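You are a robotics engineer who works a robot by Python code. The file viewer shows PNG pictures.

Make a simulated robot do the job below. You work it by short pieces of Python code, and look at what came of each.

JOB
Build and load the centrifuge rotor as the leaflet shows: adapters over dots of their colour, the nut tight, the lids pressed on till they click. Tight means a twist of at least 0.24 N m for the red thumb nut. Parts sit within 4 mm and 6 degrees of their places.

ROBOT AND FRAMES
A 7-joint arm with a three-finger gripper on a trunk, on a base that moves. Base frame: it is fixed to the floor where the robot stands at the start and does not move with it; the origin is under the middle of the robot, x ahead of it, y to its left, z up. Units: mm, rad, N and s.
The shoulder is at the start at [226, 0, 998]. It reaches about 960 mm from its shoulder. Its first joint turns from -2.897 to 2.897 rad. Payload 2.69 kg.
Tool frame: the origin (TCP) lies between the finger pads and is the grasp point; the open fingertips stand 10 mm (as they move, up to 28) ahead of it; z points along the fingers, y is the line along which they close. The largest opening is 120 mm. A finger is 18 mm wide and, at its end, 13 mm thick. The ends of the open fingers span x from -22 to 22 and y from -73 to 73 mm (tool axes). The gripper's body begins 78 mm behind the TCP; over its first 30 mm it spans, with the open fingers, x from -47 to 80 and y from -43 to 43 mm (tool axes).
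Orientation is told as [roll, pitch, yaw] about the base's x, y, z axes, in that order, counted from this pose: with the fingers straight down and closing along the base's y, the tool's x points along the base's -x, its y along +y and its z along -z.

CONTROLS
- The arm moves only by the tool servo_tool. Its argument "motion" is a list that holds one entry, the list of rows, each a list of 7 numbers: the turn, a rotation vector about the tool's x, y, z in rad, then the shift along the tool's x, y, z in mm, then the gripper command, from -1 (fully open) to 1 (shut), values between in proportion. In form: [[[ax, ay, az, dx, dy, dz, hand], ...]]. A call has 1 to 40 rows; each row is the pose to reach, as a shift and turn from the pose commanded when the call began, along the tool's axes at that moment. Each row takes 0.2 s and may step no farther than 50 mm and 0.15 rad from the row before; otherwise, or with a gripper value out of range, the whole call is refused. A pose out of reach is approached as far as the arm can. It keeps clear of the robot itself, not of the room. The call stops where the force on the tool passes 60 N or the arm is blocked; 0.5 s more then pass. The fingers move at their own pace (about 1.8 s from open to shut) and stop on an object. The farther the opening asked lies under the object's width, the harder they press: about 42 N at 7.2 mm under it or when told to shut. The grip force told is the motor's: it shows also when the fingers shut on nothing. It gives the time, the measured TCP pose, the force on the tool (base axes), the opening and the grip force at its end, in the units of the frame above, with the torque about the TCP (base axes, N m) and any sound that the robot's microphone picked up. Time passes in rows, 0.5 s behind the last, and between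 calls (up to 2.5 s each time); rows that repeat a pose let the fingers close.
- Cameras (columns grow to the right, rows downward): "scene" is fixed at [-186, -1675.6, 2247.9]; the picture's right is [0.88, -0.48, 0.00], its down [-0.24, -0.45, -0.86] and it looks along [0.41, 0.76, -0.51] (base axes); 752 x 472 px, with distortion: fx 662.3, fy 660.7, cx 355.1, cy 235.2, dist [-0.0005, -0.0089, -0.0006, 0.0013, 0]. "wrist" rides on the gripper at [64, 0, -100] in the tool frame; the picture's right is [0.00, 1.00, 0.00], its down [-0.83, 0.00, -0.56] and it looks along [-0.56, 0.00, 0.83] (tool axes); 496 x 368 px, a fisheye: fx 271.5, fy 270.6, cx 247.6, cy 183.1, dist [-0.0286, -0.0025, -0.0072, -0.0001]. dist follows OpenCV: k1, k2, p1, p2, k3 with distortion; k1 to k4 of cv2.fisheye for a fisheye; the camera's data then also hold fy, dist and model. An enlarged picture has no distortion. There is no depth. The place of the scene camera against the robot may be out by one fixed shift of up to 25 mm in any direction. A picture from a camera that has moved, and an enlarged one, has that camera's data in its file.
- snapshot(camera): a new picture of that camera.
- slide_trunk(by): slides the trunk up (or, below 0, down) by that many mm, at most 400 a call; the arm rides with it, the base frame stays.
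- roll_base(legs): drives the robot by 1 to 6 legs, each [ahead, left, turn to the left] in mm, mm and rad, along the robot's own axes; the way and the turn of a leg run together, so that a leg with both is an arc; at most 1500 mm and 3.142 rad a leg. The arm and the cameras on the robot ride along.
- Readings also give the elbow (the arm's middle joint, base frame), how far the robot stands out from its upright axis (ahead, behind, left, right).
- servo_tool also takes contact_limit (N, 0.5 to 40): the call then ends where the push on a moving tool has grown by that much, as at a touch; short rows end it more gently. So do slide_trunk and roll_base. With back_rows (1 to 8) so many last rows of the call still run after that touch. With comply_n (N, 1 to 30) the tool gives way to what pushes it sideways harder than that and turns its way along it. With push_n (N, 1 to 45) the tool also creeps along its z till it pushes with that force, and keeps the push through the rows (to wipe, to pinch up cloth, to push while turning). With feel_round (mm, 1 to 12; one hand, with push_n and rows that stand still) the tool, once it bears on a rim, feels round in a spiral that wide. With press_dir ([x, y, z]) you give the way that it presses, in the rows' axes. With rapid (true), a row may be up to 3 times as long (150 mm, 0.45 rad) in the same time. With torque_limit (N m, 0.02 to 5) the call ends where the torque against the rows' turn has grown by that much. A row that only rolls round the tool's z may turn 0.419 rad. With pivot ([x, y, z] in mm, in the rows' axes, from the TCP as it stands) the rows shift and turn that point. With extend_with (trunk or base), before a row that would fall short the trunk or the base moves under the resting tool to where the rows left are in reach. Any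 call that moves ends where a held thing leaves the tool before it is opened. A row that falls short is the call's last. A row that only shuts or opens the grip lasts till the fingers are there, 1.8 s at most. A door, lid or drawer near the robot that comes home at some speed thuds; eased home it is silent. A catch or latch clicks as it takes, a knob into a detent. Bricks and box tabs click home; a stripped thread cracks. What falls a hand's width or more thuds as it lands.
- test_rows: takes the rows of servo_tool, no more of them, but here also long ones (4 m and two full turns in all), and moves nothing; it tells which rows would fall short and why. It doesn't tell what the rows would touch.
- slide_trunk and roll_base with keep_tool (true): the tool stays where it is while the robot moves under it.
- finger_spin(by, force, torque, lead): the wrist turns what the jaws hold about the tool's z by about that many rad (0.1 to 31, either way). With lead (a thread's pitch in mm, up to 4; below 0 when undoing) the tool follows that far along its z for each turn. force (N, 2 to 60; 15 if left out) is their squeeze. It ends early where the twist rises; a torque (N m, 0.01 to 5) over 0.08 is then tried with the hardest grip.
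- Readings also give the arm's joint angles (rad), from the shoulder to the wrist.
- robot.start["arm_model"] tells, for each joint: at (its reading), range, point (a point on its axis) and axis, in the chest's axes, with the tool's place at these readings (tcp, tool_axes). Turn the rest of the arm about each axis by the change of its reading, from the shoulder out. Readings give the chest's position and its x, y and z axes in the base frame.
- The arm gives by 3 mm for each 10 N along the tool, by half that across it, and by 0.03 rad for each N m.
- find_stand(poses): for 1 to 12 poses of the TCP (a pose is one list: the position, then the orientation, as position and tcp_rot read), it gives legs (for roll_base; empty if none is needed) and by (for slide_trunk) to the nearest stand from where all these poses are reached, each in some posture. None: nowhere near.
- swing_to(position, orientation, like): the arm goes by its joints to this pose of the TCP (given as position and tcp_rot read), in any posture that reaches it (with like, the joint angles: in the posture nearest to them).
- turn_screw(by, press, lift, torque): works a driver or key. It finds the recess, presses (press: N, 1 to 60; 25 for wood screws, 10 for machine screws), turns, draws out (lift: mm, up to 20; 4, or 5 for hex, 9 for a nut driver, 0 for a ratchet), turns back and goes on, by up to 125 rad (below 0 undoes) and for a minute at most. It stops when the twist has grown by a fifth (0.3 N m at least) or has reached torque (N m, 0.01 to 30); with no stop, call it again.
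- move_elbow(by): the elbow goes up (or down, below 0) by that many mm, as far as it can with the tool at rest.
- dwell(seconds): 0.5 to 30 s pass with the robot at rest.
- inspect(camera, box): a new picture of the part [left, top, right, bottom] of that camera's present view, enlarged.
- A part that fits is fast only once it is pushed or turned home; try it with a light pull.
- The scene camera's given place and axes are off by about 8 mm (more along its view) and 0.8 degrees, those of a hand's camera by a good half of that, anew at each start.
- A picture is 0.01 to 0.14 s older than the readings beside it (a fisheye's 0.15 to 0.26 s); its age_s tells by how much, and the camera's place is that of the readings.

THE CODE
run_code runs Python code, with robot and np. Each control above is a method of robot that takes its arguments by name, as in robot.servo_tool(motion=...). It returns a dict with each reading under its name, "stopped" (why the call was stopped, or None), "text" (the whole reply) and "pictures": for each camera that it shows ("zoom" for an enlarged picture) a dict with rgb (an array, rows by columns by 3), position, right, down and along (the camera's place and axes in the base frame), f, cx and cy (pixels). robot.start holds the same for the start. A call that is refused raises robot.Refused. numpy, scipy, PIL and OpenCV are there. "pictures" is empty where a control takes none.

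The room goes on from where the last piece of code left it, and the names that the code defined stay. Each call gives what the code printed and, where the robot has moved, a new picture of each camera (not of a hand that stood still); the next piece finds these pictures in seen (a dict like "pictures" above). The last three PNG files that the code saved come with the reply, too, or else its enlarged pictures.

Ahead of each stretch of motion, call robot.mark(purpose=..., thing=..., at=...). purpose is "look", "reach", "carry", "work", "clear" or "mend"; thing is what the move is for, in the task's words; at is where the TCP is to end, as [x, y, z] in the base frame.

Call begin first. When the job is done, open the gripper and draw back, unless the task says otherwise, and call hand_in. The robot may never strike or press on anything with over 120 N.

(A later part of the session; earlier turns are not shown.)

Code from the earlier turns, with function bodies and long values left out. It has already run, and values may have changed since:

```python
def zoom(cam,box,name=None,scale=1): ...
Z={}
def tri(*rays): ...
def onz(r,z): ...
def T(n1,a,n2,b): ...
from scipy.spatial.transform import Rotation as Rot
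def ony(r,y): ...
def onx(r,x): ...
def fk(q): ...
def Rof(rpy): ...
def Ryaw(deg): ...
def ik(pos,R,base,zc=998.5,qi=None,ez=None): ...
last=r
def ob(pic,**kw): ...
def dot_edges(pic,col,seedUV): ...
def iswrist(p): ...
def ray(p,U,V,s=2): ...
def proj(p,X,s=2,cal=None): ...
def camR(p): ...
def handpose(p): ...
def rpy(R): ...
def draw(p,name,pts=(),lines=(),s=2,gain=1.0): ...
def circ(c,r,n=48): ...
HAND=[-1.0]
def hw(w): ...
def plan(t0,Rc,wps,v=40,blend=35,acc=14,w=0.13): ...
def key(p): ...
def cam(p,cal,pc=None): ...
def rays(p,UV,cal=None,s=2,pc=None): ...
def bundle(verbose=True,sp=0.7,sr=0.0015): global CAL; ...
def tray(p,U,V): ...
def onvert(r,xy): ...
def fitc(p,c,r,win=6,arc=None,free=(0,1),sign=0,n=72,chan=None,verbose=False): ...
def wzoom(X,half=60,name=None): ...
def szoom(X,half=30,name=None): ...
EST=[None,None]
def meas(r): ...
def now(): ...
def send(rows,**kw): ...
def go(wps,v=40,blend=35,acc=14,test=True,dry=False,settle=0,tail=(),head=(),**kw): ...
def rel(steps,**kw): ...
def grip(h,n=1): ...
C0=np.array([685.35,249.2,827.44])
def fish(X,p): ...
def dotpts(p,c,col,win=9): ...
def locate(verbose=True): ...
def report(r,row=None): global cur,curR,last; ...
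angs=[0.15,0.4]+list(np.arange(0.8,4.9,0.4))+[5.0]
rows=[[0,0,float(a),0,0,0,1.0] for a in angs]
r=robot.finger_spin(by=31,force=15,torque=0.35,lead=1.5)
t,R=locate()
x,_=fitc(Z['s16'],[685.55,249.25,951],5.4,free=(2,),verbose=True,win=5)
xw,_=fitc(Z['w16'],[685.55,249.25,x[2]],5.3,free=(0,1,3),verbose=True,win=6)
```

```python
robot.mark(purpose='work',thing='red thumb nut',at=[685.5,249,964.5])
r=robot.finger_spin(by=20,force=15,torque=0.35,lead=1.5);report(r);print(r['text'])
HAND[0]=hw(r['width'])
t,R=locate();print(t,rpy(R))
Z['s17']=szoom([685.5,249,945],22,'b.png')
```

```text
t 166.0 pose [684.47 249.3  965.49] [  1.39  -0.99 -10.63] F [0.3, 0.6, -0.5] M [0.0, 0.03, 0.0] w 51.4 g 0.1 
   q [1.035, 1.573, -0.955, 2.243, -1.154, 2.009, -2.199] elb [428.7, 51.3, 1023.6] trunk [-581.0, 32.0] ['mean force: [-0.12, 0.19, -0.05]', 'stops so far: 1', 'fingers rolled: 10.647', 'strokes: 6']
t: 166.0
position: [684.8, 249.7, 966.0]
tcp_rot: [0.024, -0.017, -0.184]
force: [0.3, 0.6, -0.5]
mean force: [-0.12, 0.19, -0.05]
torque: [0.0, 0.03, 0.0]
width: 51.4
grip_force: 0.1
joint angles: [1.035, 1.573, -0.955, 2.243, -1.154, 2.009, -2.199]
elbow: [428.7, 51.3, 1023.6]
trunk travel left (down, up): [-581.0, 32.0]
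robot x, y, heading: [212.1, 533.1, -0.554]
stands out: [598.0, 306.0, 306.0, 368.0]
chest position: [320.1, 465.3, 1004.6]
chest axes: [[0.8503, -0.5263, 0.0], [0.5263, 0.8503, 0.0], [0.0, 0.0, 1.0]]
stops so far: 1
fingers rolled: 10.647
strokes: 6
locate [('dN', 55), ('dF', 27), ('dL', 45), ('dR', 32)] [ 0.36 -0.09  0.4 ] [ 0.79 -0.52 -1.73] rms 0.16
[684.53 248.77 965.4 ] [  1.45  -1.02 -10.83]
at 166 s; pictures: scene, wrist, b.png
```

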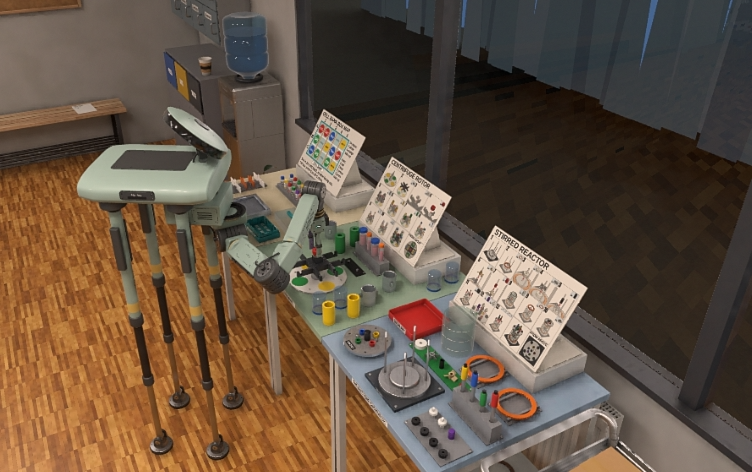

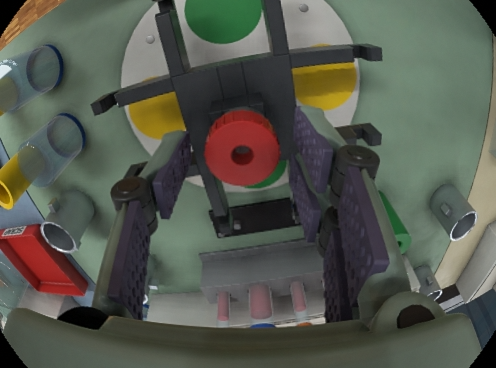

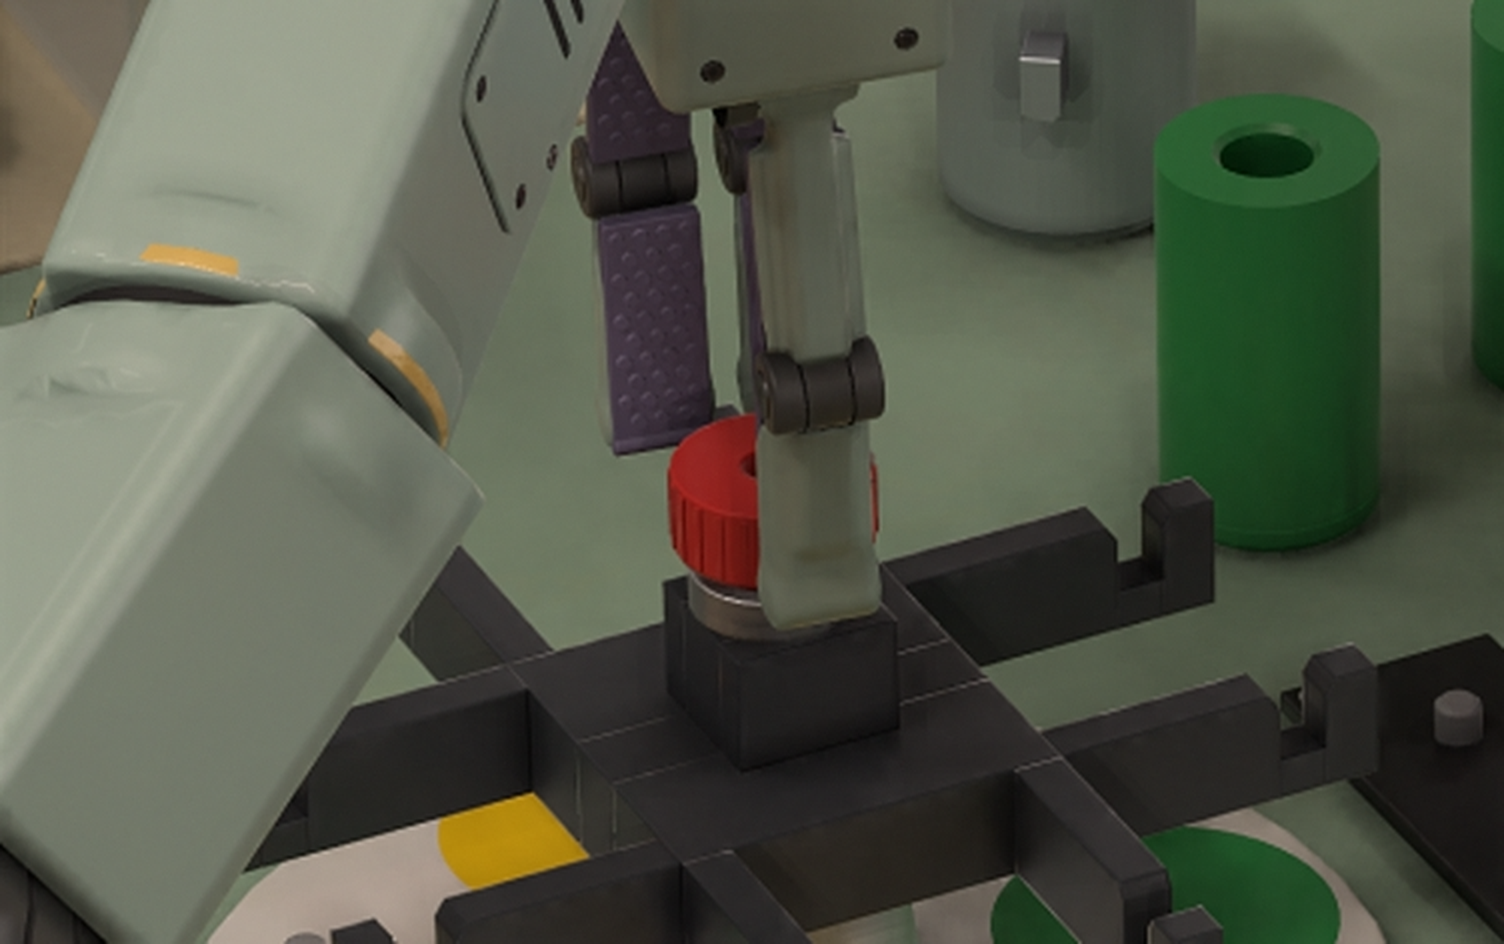

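```python
x,_=fitc(Z['s17'],[685.55,249.25,947.5],17.9,free=(2,),verbose=True,win=5,arc=[(100,225)])
x,_=fitc(Z['s16'],[685.55,249.25,949.9],17.9,free=(2,),verbose=True,win=5,arc=[(-100,100)])
x,_=fitc(Z['s14'],[685.55,249.25,953.6],17.9,free=(2,),verbose=True,win=5,arc=[(100,225)])
x,_=fitc(Z['s_base'],[839.85,214.5,844],17.9,free=(2,),verbose=True,win=5,arc=[(100,225)])
print(onvert(ray(Z['s9'],1437,704),[839.6-2,284.05-4]),onvert(ray(Z['s9'],1437,661),[839.6,284.05]))
Z['s17b']=szoom([685.5,249,935],10,'b.png')
```

```text
fit [685.55 249.25 946.66  17.9 ] inl 11 / 25 rms 0.14
fit [685.55 249.25 949.65  17.9 ] inl 32 / 40 rms 0.2
fit [685.55 249.25 952.75  17.9 ] inl 16 / 25 rms 0.22
fit [839.85 214.5  843.72  17.9 ] inl 20 / 25 rms 0.15
[837.75 279.97 824.95] [839.86 283.92 831.6 ]
at 166 s; pictures: b.png
```

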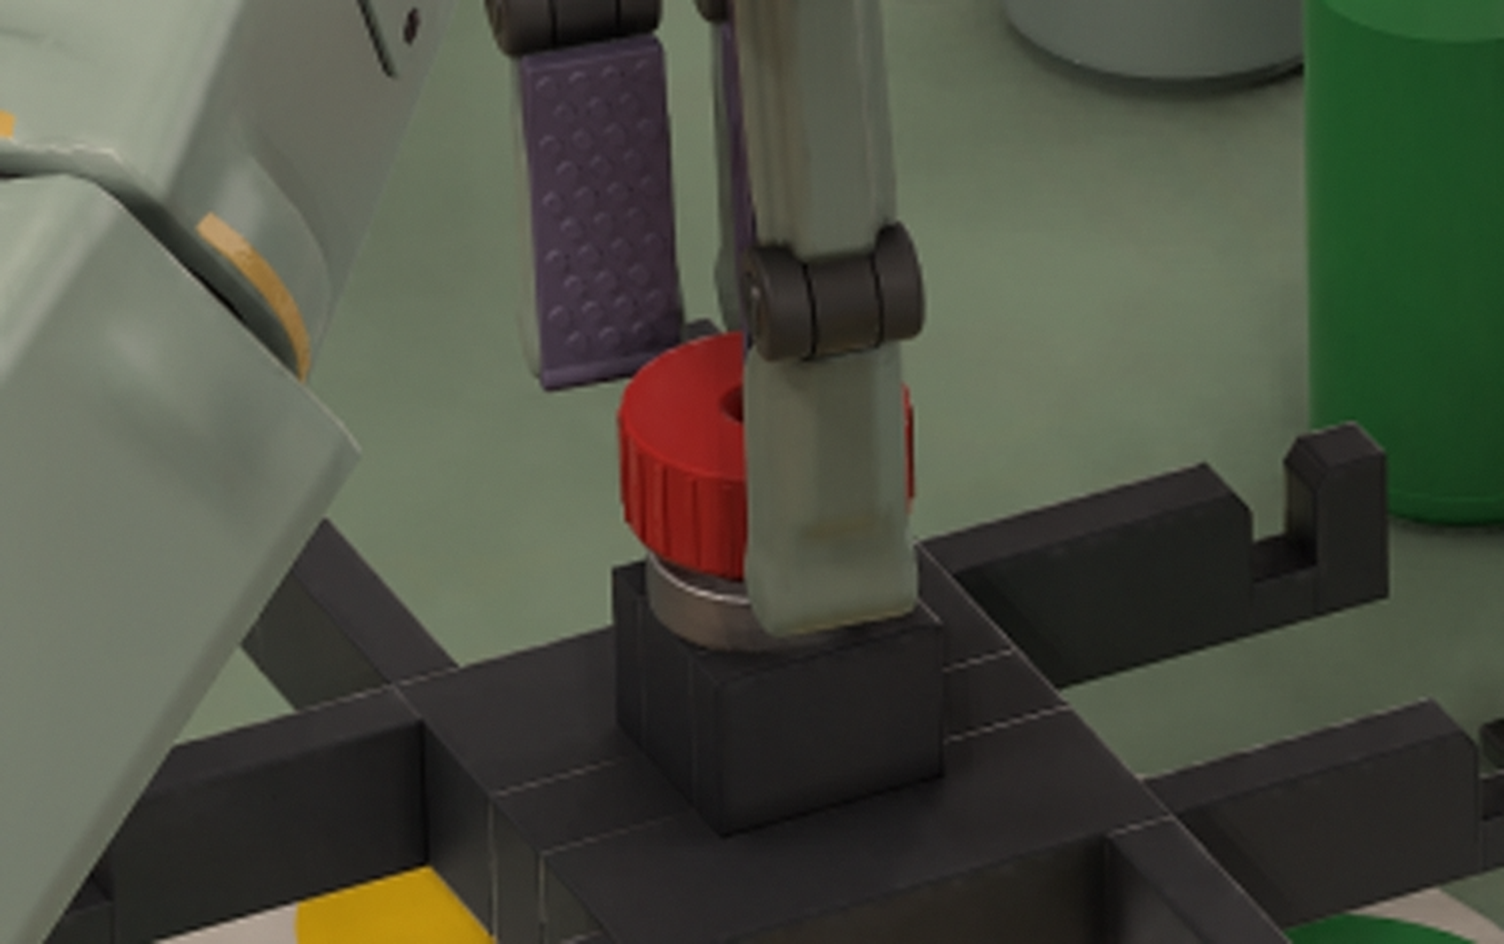

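```python
robot.mark(purpose='work',thing='red thumb nut',at=[685.2,249.2,964])
r=robot.move_elbow(by=60);report(r)
t,R=locate();print(t,rpy(R));EST[:]=t,R
if np.abs(rpy(R)[:2]).max()>0.5:
    go([((685.0,249.3,964),Ryaw(rpy(R)[2]),None)],settle=1)
    t,R=locate();print(t,rpy(R));EST[:]=t,R
```

```text
t 167.1 pose [685.09 250.05 965.4 ] [  1.25  -0.9  -10.64] F [0.1, -0.5, -0.1] M [-0.04, 0.02, 0.06] w 51.4 g 0.0 
   q [1.127, 1.714, -1.037, 2.246, -1.105, 1.854, -2.276] elb [397.8, 55.6, 1073.7] trunk [-581.0, 32.0] ['stops so far: 1']
locate [('dN', 54), ('dF', 27), ('dL', 44), ('dR', 33)] [-1.27 -1.58  0.58] [ 2.59 -1.82 -0.84] rms 0.07
[684.28 248.93 965.49] [  1.34  -1.02 -10.8 ]
   meas-pred [-0.33 -0.15 -0.54] [-0.05  0.05  0.11]
t 167.9 pose [684.83 249.23 963.73] [ -0.03   0.02 -10.74] F [0.1, -0.4, 0.2] M [-0.01, 0.01, -0.03] w 51.4 g 0.0 
   q [1.133, 1.761, -1.065, 2.243, -1.094, 1.831, -2.286] elb [396.1, 60.9, 1092.5] trunk [-581.0, 32.0] ["joints allow a turn about the tool's z of: [1.396, -0.698]", 'stops so far: 1']
locate [('dN', 54), ('dF', 29), ('dL', 44), ('dR', 28)] [ 0.08 -0.45  1.13] [ 0.98  0.12 -3.42] rms 0.06
[684.76 248.94 964.62] [ -0.07   0.09 -10.86]
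at 168 s; pictures: scene, wrist, 191_zoom.png, 192_zoom.png, 193_zoom.png
```

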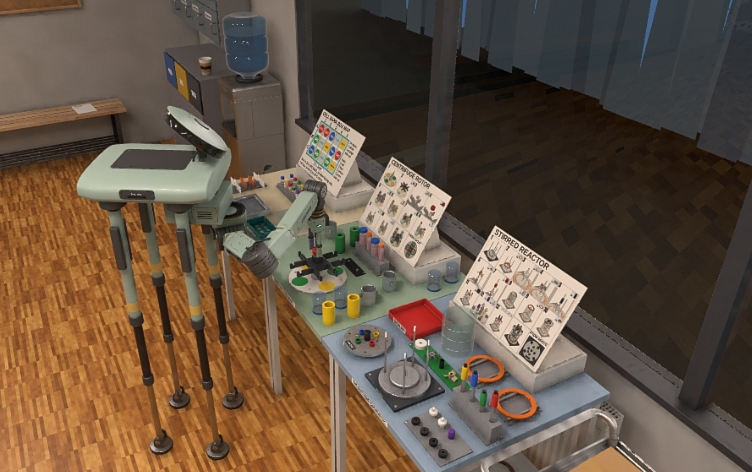

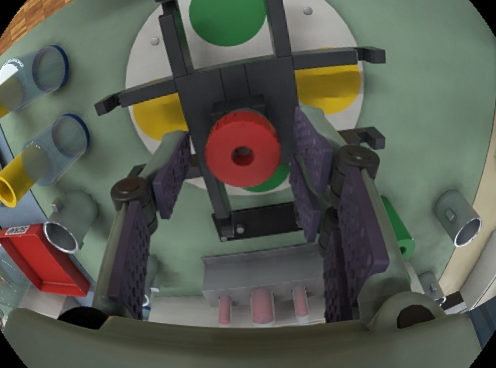

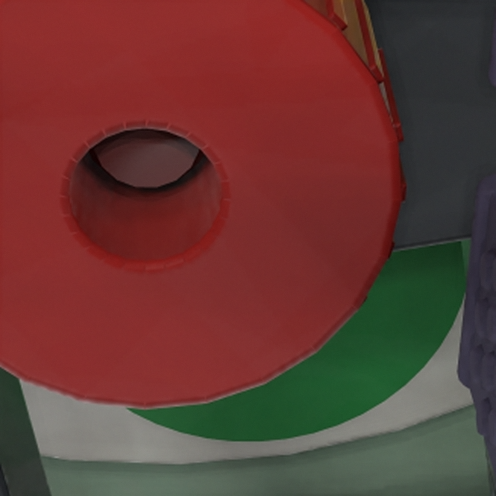

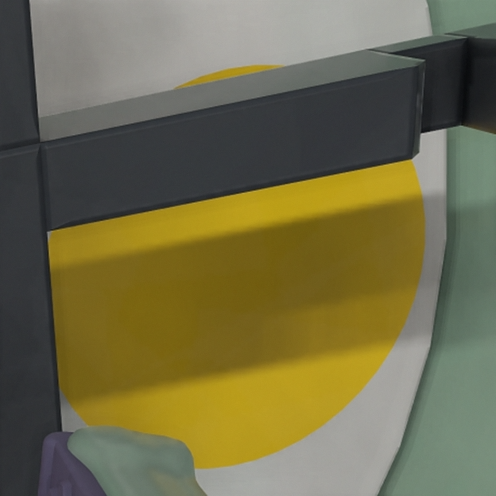

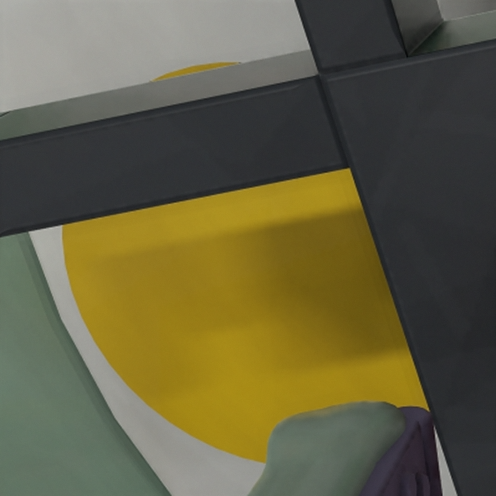

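```python
robot.mark(purpose='work',thing='red thumb nut',at=[685,249,964])
r=robot.finger_spin(by=10,force=15,torque=0.35,lead=1.5);report(r);print(r['text'])
HAND[0]=hw(r['width'])
t,R=locate();print(t,rpy(R));EST[:]=t,R
Z['s18']=szoom([685.5,249,945],22,'b.png')
```

```text
t 186.8 pose [685.37 249.31 963.65] [ -0.2    0.18 -20.36] F [-0.2, 0.3, 0.4] M [0.0, -0.01, 0.0] w 51.4 g 0.1 
   q [1.121, 1.749, -1.061, 2.241, -1.1, 1.845, -2.108] elb [399.2, 60.5, 1088.8] trunk [-584.0, 29.0] ['mean force: [-0.12, 0.06, 0.03]', 'stops so far: 1', 'fingers rolled: 1.082', 'strokes: 3', 'stopped: the twist at the wrist rose to the torque asked for']
t: 186.8
position: [685.6, 249.6, 963.7]
tcp_rot: [-0.003, 0.003, -0.354]
force: [-0.2, 0.3, 0.4]
mean force: [-0.12, 0.06, 0.03]
torque: [0.0, -0.01, 0.0]
width: 51.4
grip_force: 0.1
joint angles: [1.121, 1.749, -1.061, 2.241, -1.1, 1.845, -2.108]
elbow: [399.2, 60.5, 1088.8]
trunk travel left (down, up): [-584.0, 29.0]
robot x, y, heading: [212.1, 533.1, -0.554]
stands out: [599.0, 306.0, 306.0, 368.0]
chest position: [320.4, 465.3, 1007.3]
chest axes: [[0.8503, -0.5263, 0.0], [0.5263, 0.8503, 0.0], [0.0, 0.0, 1.0]]
stops so far: 1
fingers rolled: 1.082
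strokes: 3
stopped: the twist at the wrist rose to the torque asked for
locate [('dN', 53), ('dF', 18), ('dL', 61), ('dR', 18)] [ 0.11  0.28 -0.  ] [ 0.74 -1.15  0.33] rms 0.04
[685.38 249.41 963.65] [ -0.16   0.13 -20.42]
at 187 s; pictures: scene, wrist, b.png
```

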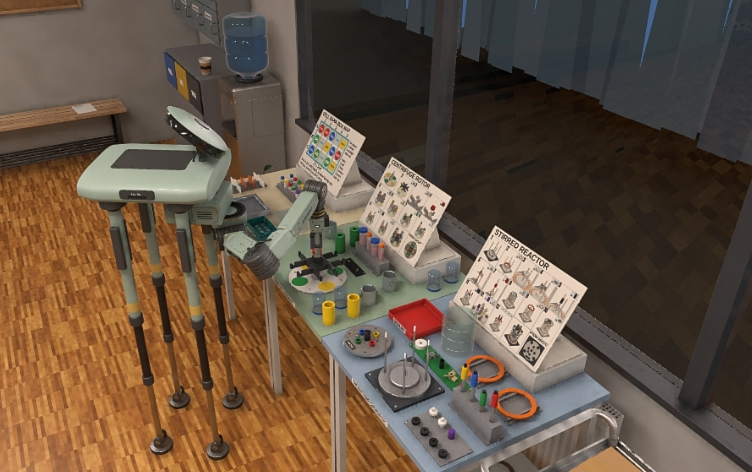

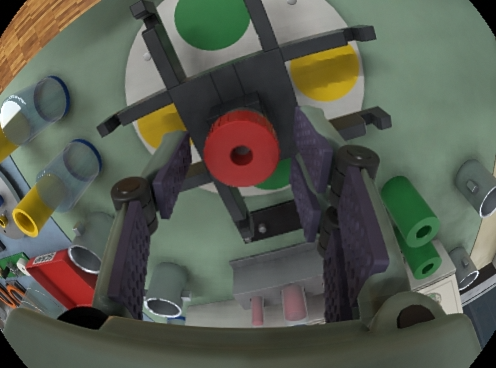

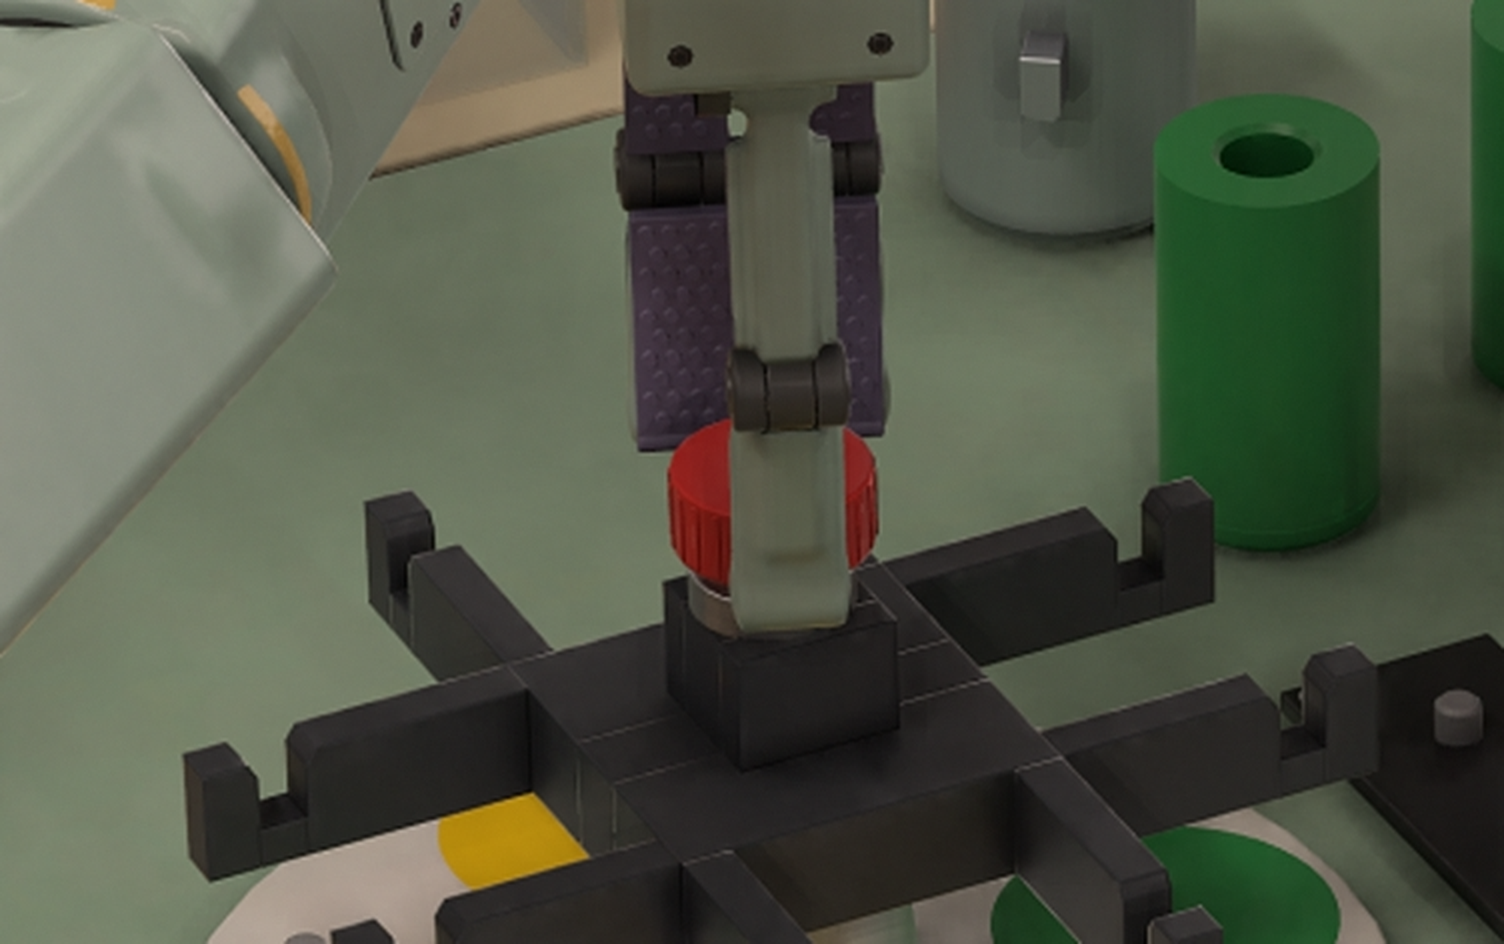

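```python
B={}
B[1]=T('w_left',(505,765),'s_front',(1003,210))[0]
B[2]=T('w_mid',(244,474),'s_right',(231,382))[0]
B[3]=tri(ray(Z['w_right'],621,438),ray(Z['s_back'],330,128),ray(Z['w1_b'],285,319))[0]
B[4]=onz(ray(Z['w1_b'],656,797),B[3][2])
print(B)
for k,pics in {1:['w_left','s_front'],2:['w_mid','s_right'],3:['w_right','s_back','w1_b'],4:['w1_b']}.items():
    for pic in pics: print(k,pic,end=' ');fitc(Z[pic],B[k],26.3,free=(0,1,3),verbose=True,win=3)
# lugs
print('B3 lug',T('w1_b',(115,262),'s_back',(327,254)),T('w1_b',(113,290),'s_back',(299,254)))
for z in (868,870,872):
    print(z,'B3',[onz(ray(Z['w1_b'],*uv),z)[:2] for uv in[(115,262),(113,290),(437,272),(434,302)]])
print('B4',[onz(ray(Z['w1_b'],*uv),871)[:2] for uv in[(556,686),(582,675)]],[onz(ray(Z['w_right'],*uv),871)[:2] for uv in[(507,671),(532,669)]])
print('B1',[onz(ray(Z['w_left'],*uv),871)[:2] for uv in[(495,642),(523,642)]],[onz(ray(Z['s_front'],*uv),871)[:2] for uv in[(848,293),(860,311),(1143,228),(1157,245)]])
print('B2',[onz(ray(Z['w_mid'],*uv),871)[:2] for uv in[(167,425),(166,435),(342,446),(340,457)]],[onz(ray(Z['s_right'],*uv),871)[:2] for uv in[(263,531),(292,525)]])
Z['w18a']=wzoom(B[3],50,'a.png');Z['w18b']=wzoom(B[4],35,'b.png');Z['w18c']=wzoom(B[2],45,'c.png')
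```

```text
{1: array([775.88,  12.85, 884.83]), 2: array([888.89,  56.46, 884.81]), 3: array([870.9 , 509.34, 884.34]), 4: array([1064.27,  522.68,  884.34])}
1 w_left fit [776.66  12.31 884.83  26.02] inl 72 / 72 rms 0.1
1 s_front fit [776.19  13.11 884.83  25.92] inl 64 / 72 rms 0.09
2 w_mid fit [889.87  55.94 884.81  26.01] inl 50 / 72 rms 0.18
2 s_right fit [889.19  56.66 884.81  25.93] inl 39 / 72 rms 0.13
3 w_right fit [871.39 509.01 884.34  25.99] inl 72 / 72 rms 0.12
3 s_back fit [870.88 509.66 884.34  25.94] inl 38 / 72 rms 0.11
3 w1_b fit [871.06 508.81 884.34  25.95] inl 72 / 72 rms 0.05
4 w1_b fit [1065.03  522.24  884.34   25.97] inl 72 / 72 rms 0.07
B3 lug (array([852.3 , 478.58, 864.4 ]), [2.5145625346173524, 2.5145625346172253]) (array([848.4 , 477.31, 870.33]), [3.2452782999554333, 3.245278299955422])
868 B3 [array([847.16, 480.16]), array([853.69, 475.91]), array([888.57, 541.78]), array([895.93, 537.67])]
870 B3 [array([845.94, 480.74]), array([852.43, 476.5 ]), array([887.13, 542.01]), array([894.45, 537.93])]
872 B3 [array([844.72, 481.31]), array([851.18, 477.1 ]), array([885.68, 542.25]), array([892.96, 538.18])]
B4 [array([1025.4 ,  513.52]), array([1025.2 ,  520.99])] [array([1027.51,  510.46]), array([1026.26,  518.78])]
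B1 [array([737.33,  14.44]), array([737.35,  22.6 ])] [array([738.71,  18.38]), array([737.74,  10.86]), array([811.26,   8.97]), array([810.69,   1.53])]
B2 [array([874.34,  22.46]), array([881.55,  20.46]), array([889.98,  94.71]), array([898.14,  92.62])] [array([874.59,  16.95]), array([881.85,  15.87])]
at 187 s; pictures: a.png, b.png, c.png
```

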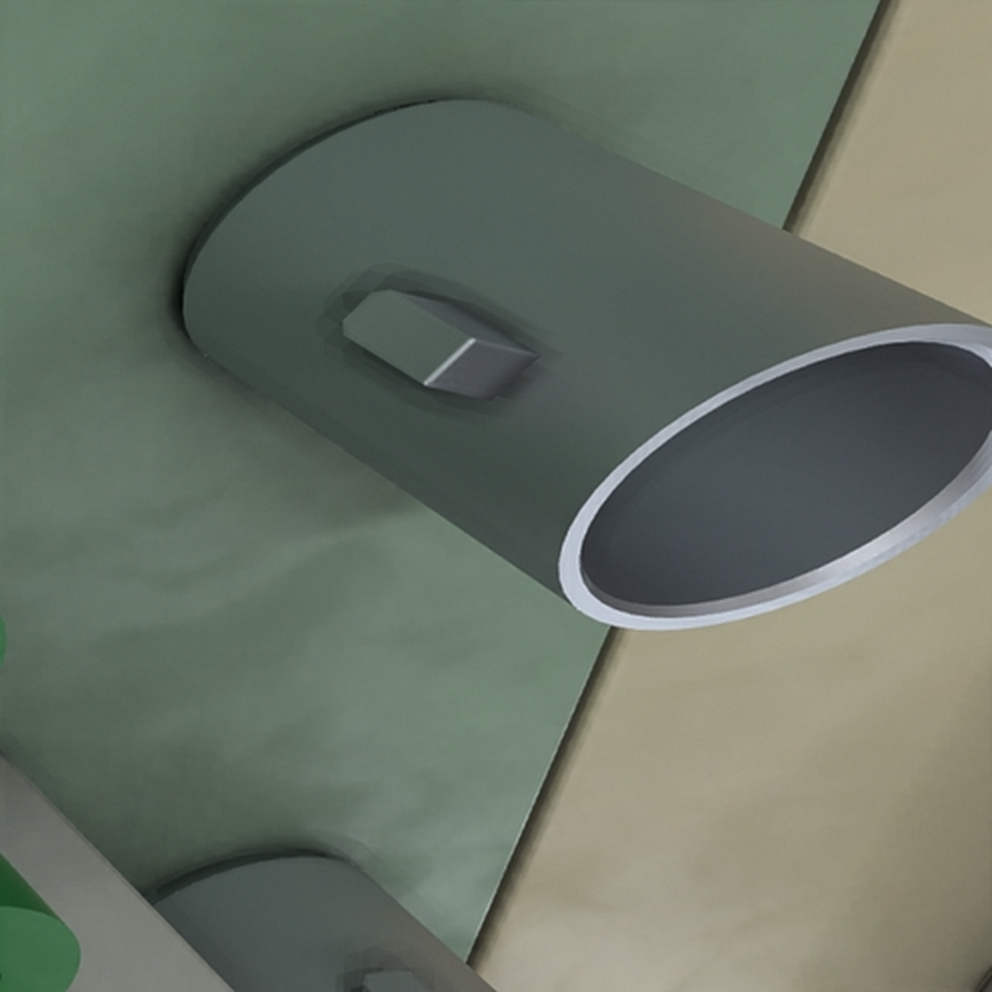

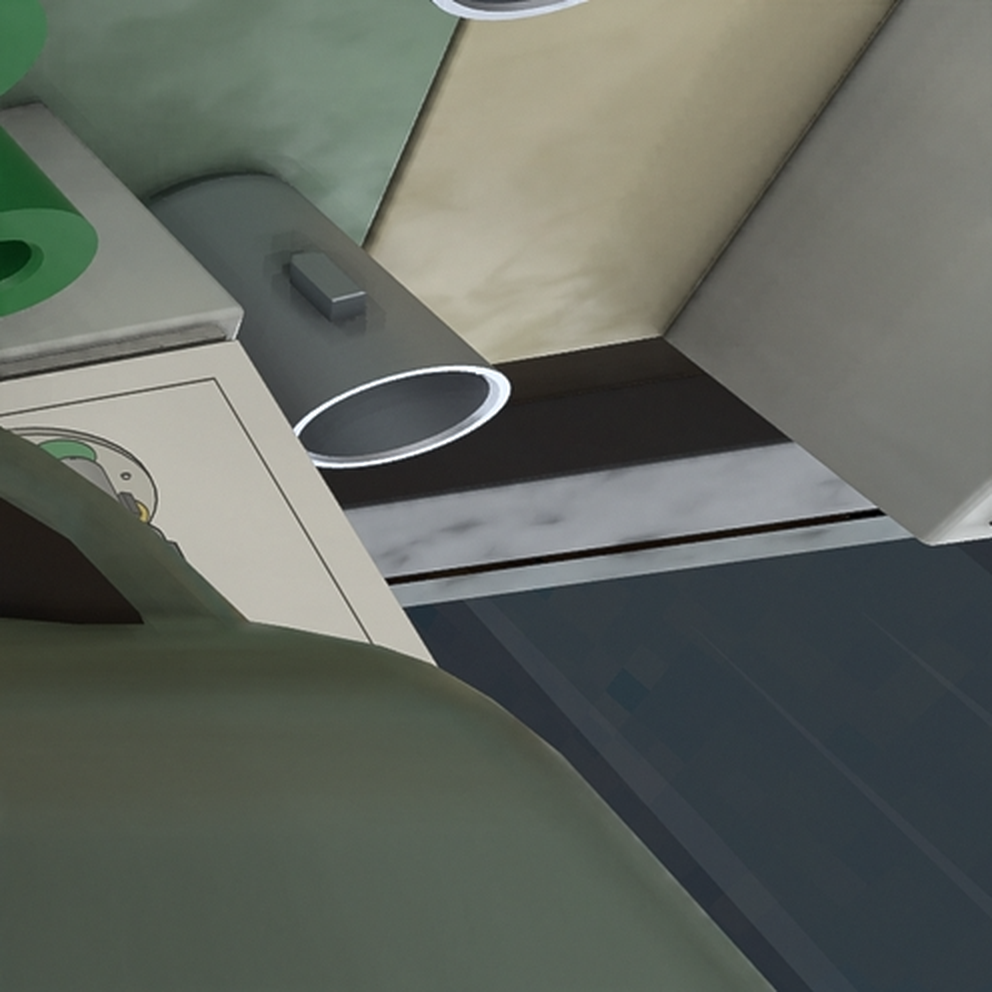

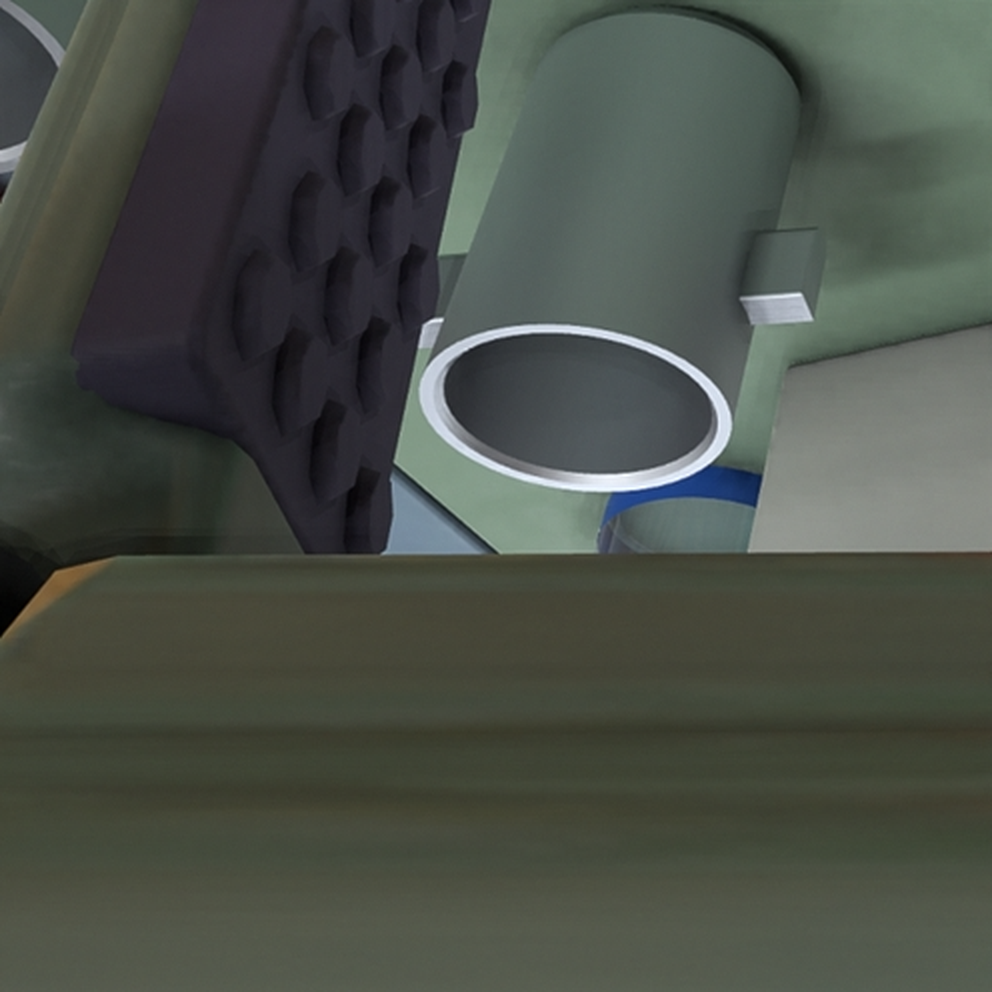

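```python
p=Z['s18']
# near-right arm (along x, outer face y = centre-37)
yf=249.2-37
print('near arm',[ony(ray(p,*uv),yf) for uv in[(0,0)]][:0])
for nm,uv in {'F slot floor inner':(1288,760),'F floor outer':(1323,750),'F tip top':(1377,658),'F tip bot':(1378,773),'F cham top':(1266,690)}.items(): print(nm,ony(ray(p,*uv),yf))
yf=249.2+28
for nm,uv in {'F2 floor in':(1120,590),'F2 floor out':(1162,578),'F2 tip top':(1212,494),'F2 tip bot':(1214,600),'F2 cham':(1102,525),'N2 floor out':(262,831),'N2 floor in':(307,817),'N2 tip top':(203,769),'N2 tip bot':(212,880)}.items(): print(nm,ony(ray(p,*uv),yf))
Z['w18y']=zoom('wrist',[290,10,400,140],'a.png',2)
Z['w18z']=zoom('wrist',[90,0,210,150],'b.png',2)
def slotlines(z=895.7,rs=(79,88.5,100)):
    L=[]
    for a in(0,90,180,270):
        Rz=Rot.from_euler('z',a,degrees=True).as_matrix()
        for s in(-1,1):
            for r_ in rs: L.append([np.r_[C0[:2],z]+Rz@[r_,s*28,0],np.r_[C0[:2],z]+Rz@[r_,s*37,0]])
    return L
draw(Z['w18y'],'a.png',lines=slotlines(880.7,(79,88.5))+slotlines(895.7,(100,)),gain=1.8);draw(Z['w18z'],'b.png',lines=slotlines(880.7,(79,88.5))+slotlines(895.7,(100,)),gain=1.8)
draw(p,'c.png',lines=slotlines(880.7,(79,88.5))+slotlines(895.7,(100,)),gain=1.8)
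```

```text
near arm []
F slot floor inner [768.01 212.2  881.25]
F floor outer [775.06 212.2  881.25]
F tip top [786.06 212.2  897.43]
F tip bot [786.11 212.2  873.01]
F cham top [763.76 212.2  897.33]
F2 floor in [767.07 277.2  881.52]
F2 floor out [775.64 277.2  881.58]
F2 tip top [786.06 277.2  896.55]
F2 tip bot [786.18 277.2  873.74]
F2 cham [763.66 277.2  896.44]
N2 floor out [596.93 277.2  881.27]
N2 floor in [605.64 277.2  881.57]
N2 tip top [586.4  277.2  897.51]
N2 tip bot [586.93 277.2  873.99]
at 187 s; pictures: a.png, b.png, c.png
```

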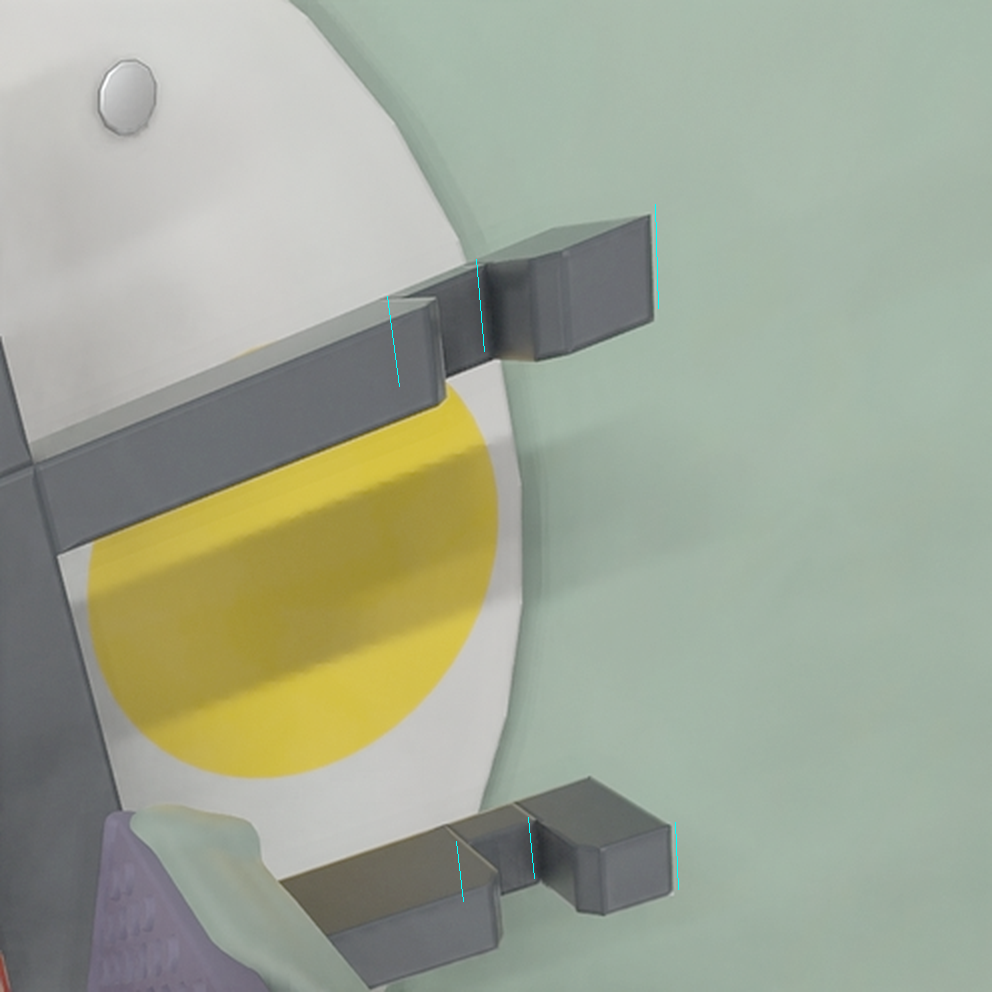

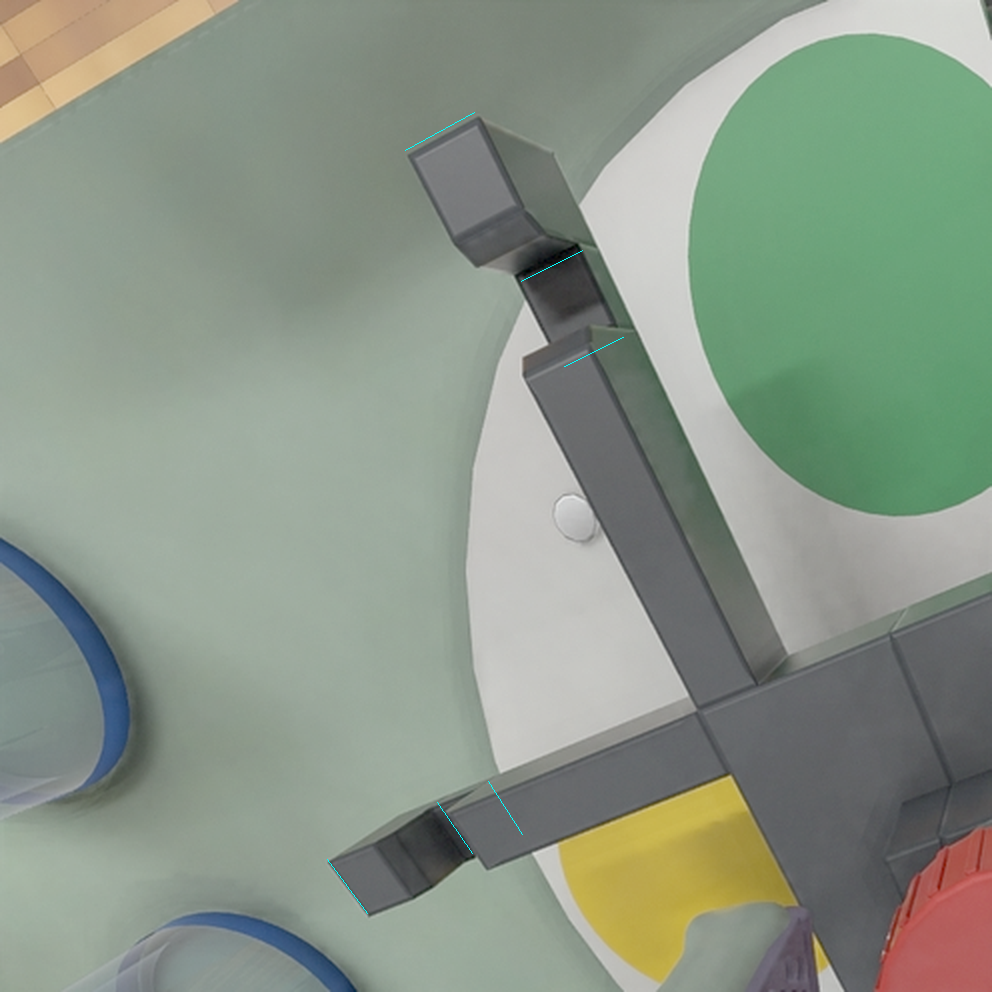

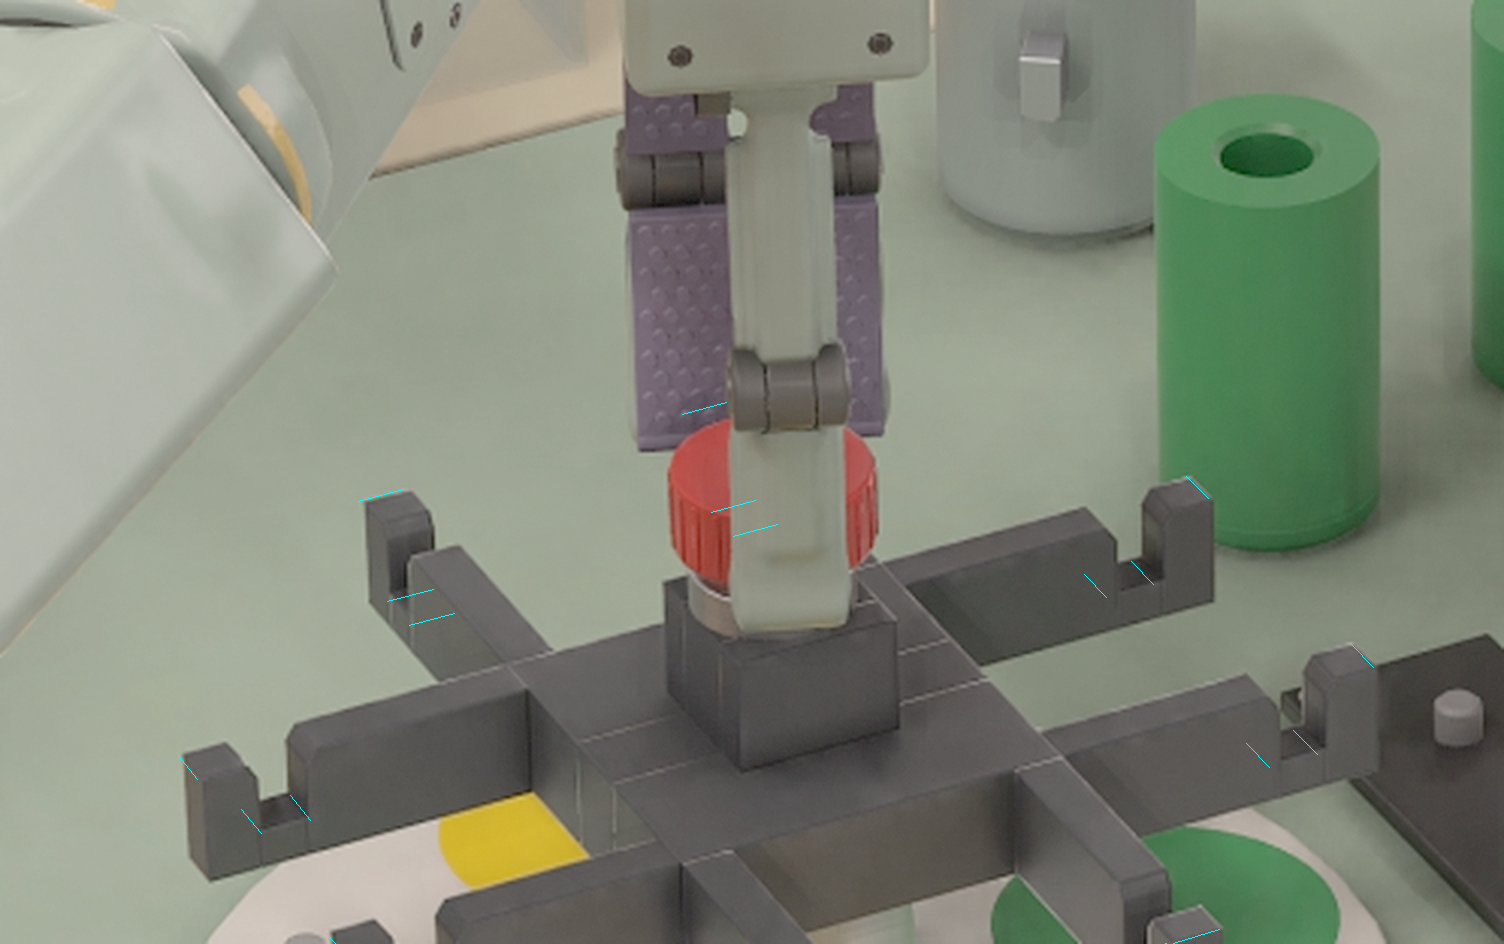

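```python
YC=np.array([685.8,249.05])
SLOT={'N':YC+[-85,0],'F':YC+[85,0],'L':YC+[0,85],'R':YC+[0,-85]}
def mk(purpose,thing,at): robot.mark(purpose=purpose,thing=thing,at=[float(a) for a in at])
mk('reach','bucket',[871,509,891])
x0,y0=EST[0][:2]
go([((x0,y0,995),None,None),((850,480,985),Ryaw(-115),hw(70)),((871,509.2,950),Ryaw(-124.1),None),((871,509.2,925),None,None)],v=40,blend=25,settle=2)
p=Z['b3']=wzoom([871,509.2,880],100)
x,_=fitc(p,[871,509.2,884.5],26,free=(0,1,3),verbose=True,win=8)
def lug(c,ang,z=868,sides=(0,180)):
    L=[]
    for s in sides:
        Rz=Rot.from_euler('z',ang+s,degrees=True).as_matrix()
        L.append([np.r_[c[:2],z]+Rz@v for v in([25.7,-4,0],[37,-4,0],[37,4,0],[25.7,4,0])])
    return L
draw(p,'a.png',lines=[circ(x[:3],x[3])]+lug(x,55.9))
```

```text
meas-pred [-0.39 -0.9  -0.41] [-0.03  0.32  0.3 ]
t 191.1 pose [870.69 508.48 924.68] [  -0.2    -0.16 -123.86] F [0.1, 0.4, 0.0] M [-0.02, 0.01, 0.01] w 70.2 g 0.0 
   q [0.195, 1.888, -1.422, 1.813, -1.222, 1.634, 0.117] elb [678.1, 205.8, 1128.0] trunk [-584.0, 29.0] ['mean force: [-0.3, 0.14, -0.35]', "joints allow a turn about the tool's z of: [2.967, -3.142]", 'stops so far: 1']
fit [871.68 508.46 884.5   26.17] inl 71 / 72 rms 0.06
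at 191 s; pictures: scene, wrist, a.png
```

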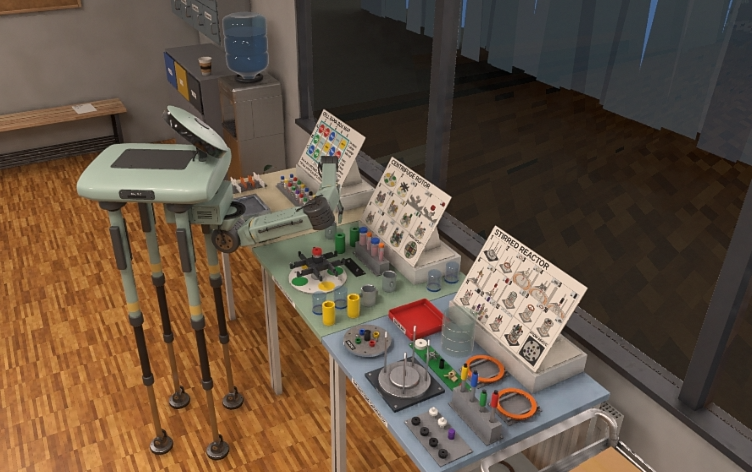

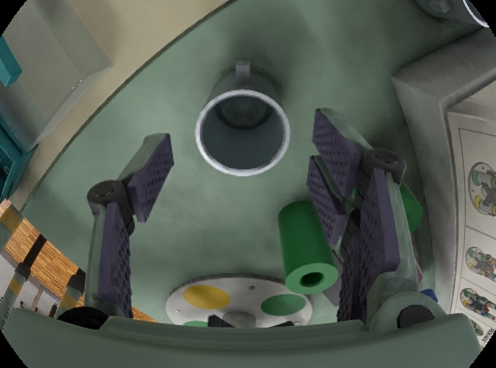

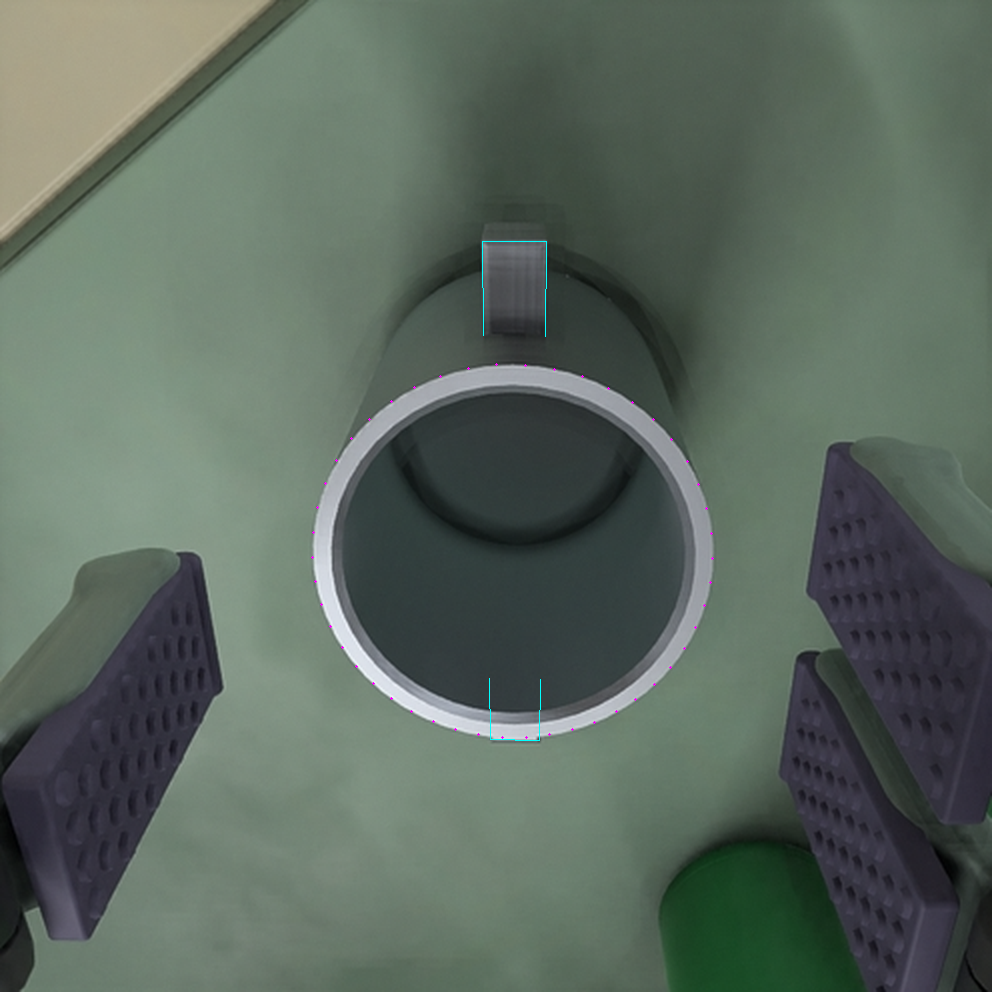

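```python
def aim(p,x,z):
    th,_=handpose(p);return np.r_[np.array(x[:2])-th[:2]+EST[0][:2],z]
tgt=aim(Z['b3'],x,891);print(tgt)
mk('reach','bucket',tgt)
go([(tgt,Ryaw(-124.1),hw(62))],v=15,acc=6,settle=1,tail=[1])
assert 49<last['width']<54
mk('carry','bucket',[*SLOT['F'],916])
x0,y0=EST[0][:2]
go([((x0,y0,992),None,None),((*SLOT['F'],995),Ryaw(-90),None),((*SLOT['F'],973),None,None)],v=40,blend=45,settle=2)
t,R=locate();print(t,rpy(R));EST[:]=t,R
p=Z['b3h']=zoom('wrist',[130,30,360,260])
x,_=fitc(p,[t[0],t[1],t[2]-6.5],26,free=(0,1,2),verbose=True,win=8)
draw(p,'a.png',lines=[circ(x[:3],x[3])]+lug(x,rpy(R)[2],x[2]-16.5,(180,))+slotlines(881.4,(80.6,89.4)))
Z['sb3']=szoom([*SLOT['F'],920],28,'b.png')
```

```text
[870.85 508.74 891.  ]
   meas-pred [ 0.27  1.25 -0.1 ] [-0.01 -0.28 -0.13]
t 193.5 pose [871.06 509.74 890.92] [   0.19    0.12 -124.2 ] F [0.1, 0.3, 0.1] M [-0.01, -0.03, 0.02] w 50.8 g 40.6 
   q [0.201, 1.852, -1.475, 1.855, -1.278, 1.58, 0.145] elb [680.8, 201.9, 1111.1] trunk [-584.0, 29.0] ['mean force: [-0.05, 0.07, -0.06]', "joints allow a turn about the tool's z of: [2.967, -3.142]", 'stops so far: 1']
   meas-pred [-0.39 -1.23 -0.41] [0.01 0.04 0.18]
t 196.6 pose [770.49 248.06 972.67] [ -0.03   0.01 -89.85] F [0.8, 0.2, -0.8] M [-0.02, 0.0, 0.01] w 50.8 g 40.1 
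   q [0.937, 1.852, -1.194, 2.005, -1.148, 1.777, -0.962] elb [466.9, 75.4, 1118.9] trunk [-584.0, 29.0] ['mean force: [0.19, -0.44, -1.58]', "joints allow a turn about the tool's z of: [4.014, -2.094]", 'stops so far: 1']
locate [('dN', 18), ('dF', 25), ('dL', 55), ('dR', 8)] [-0.58  0.51  0.12] [ 0.49  0.05 -0.22] rms 0.06
[770.03 246.99 972.97] [ -0.03   0.05 -89.86]
fit [770.21 246.92 967.06  26.  ] inl 69 / 72 rms 0.06
at 197 s; pictures: scene, wrist, a.png, b.png
```

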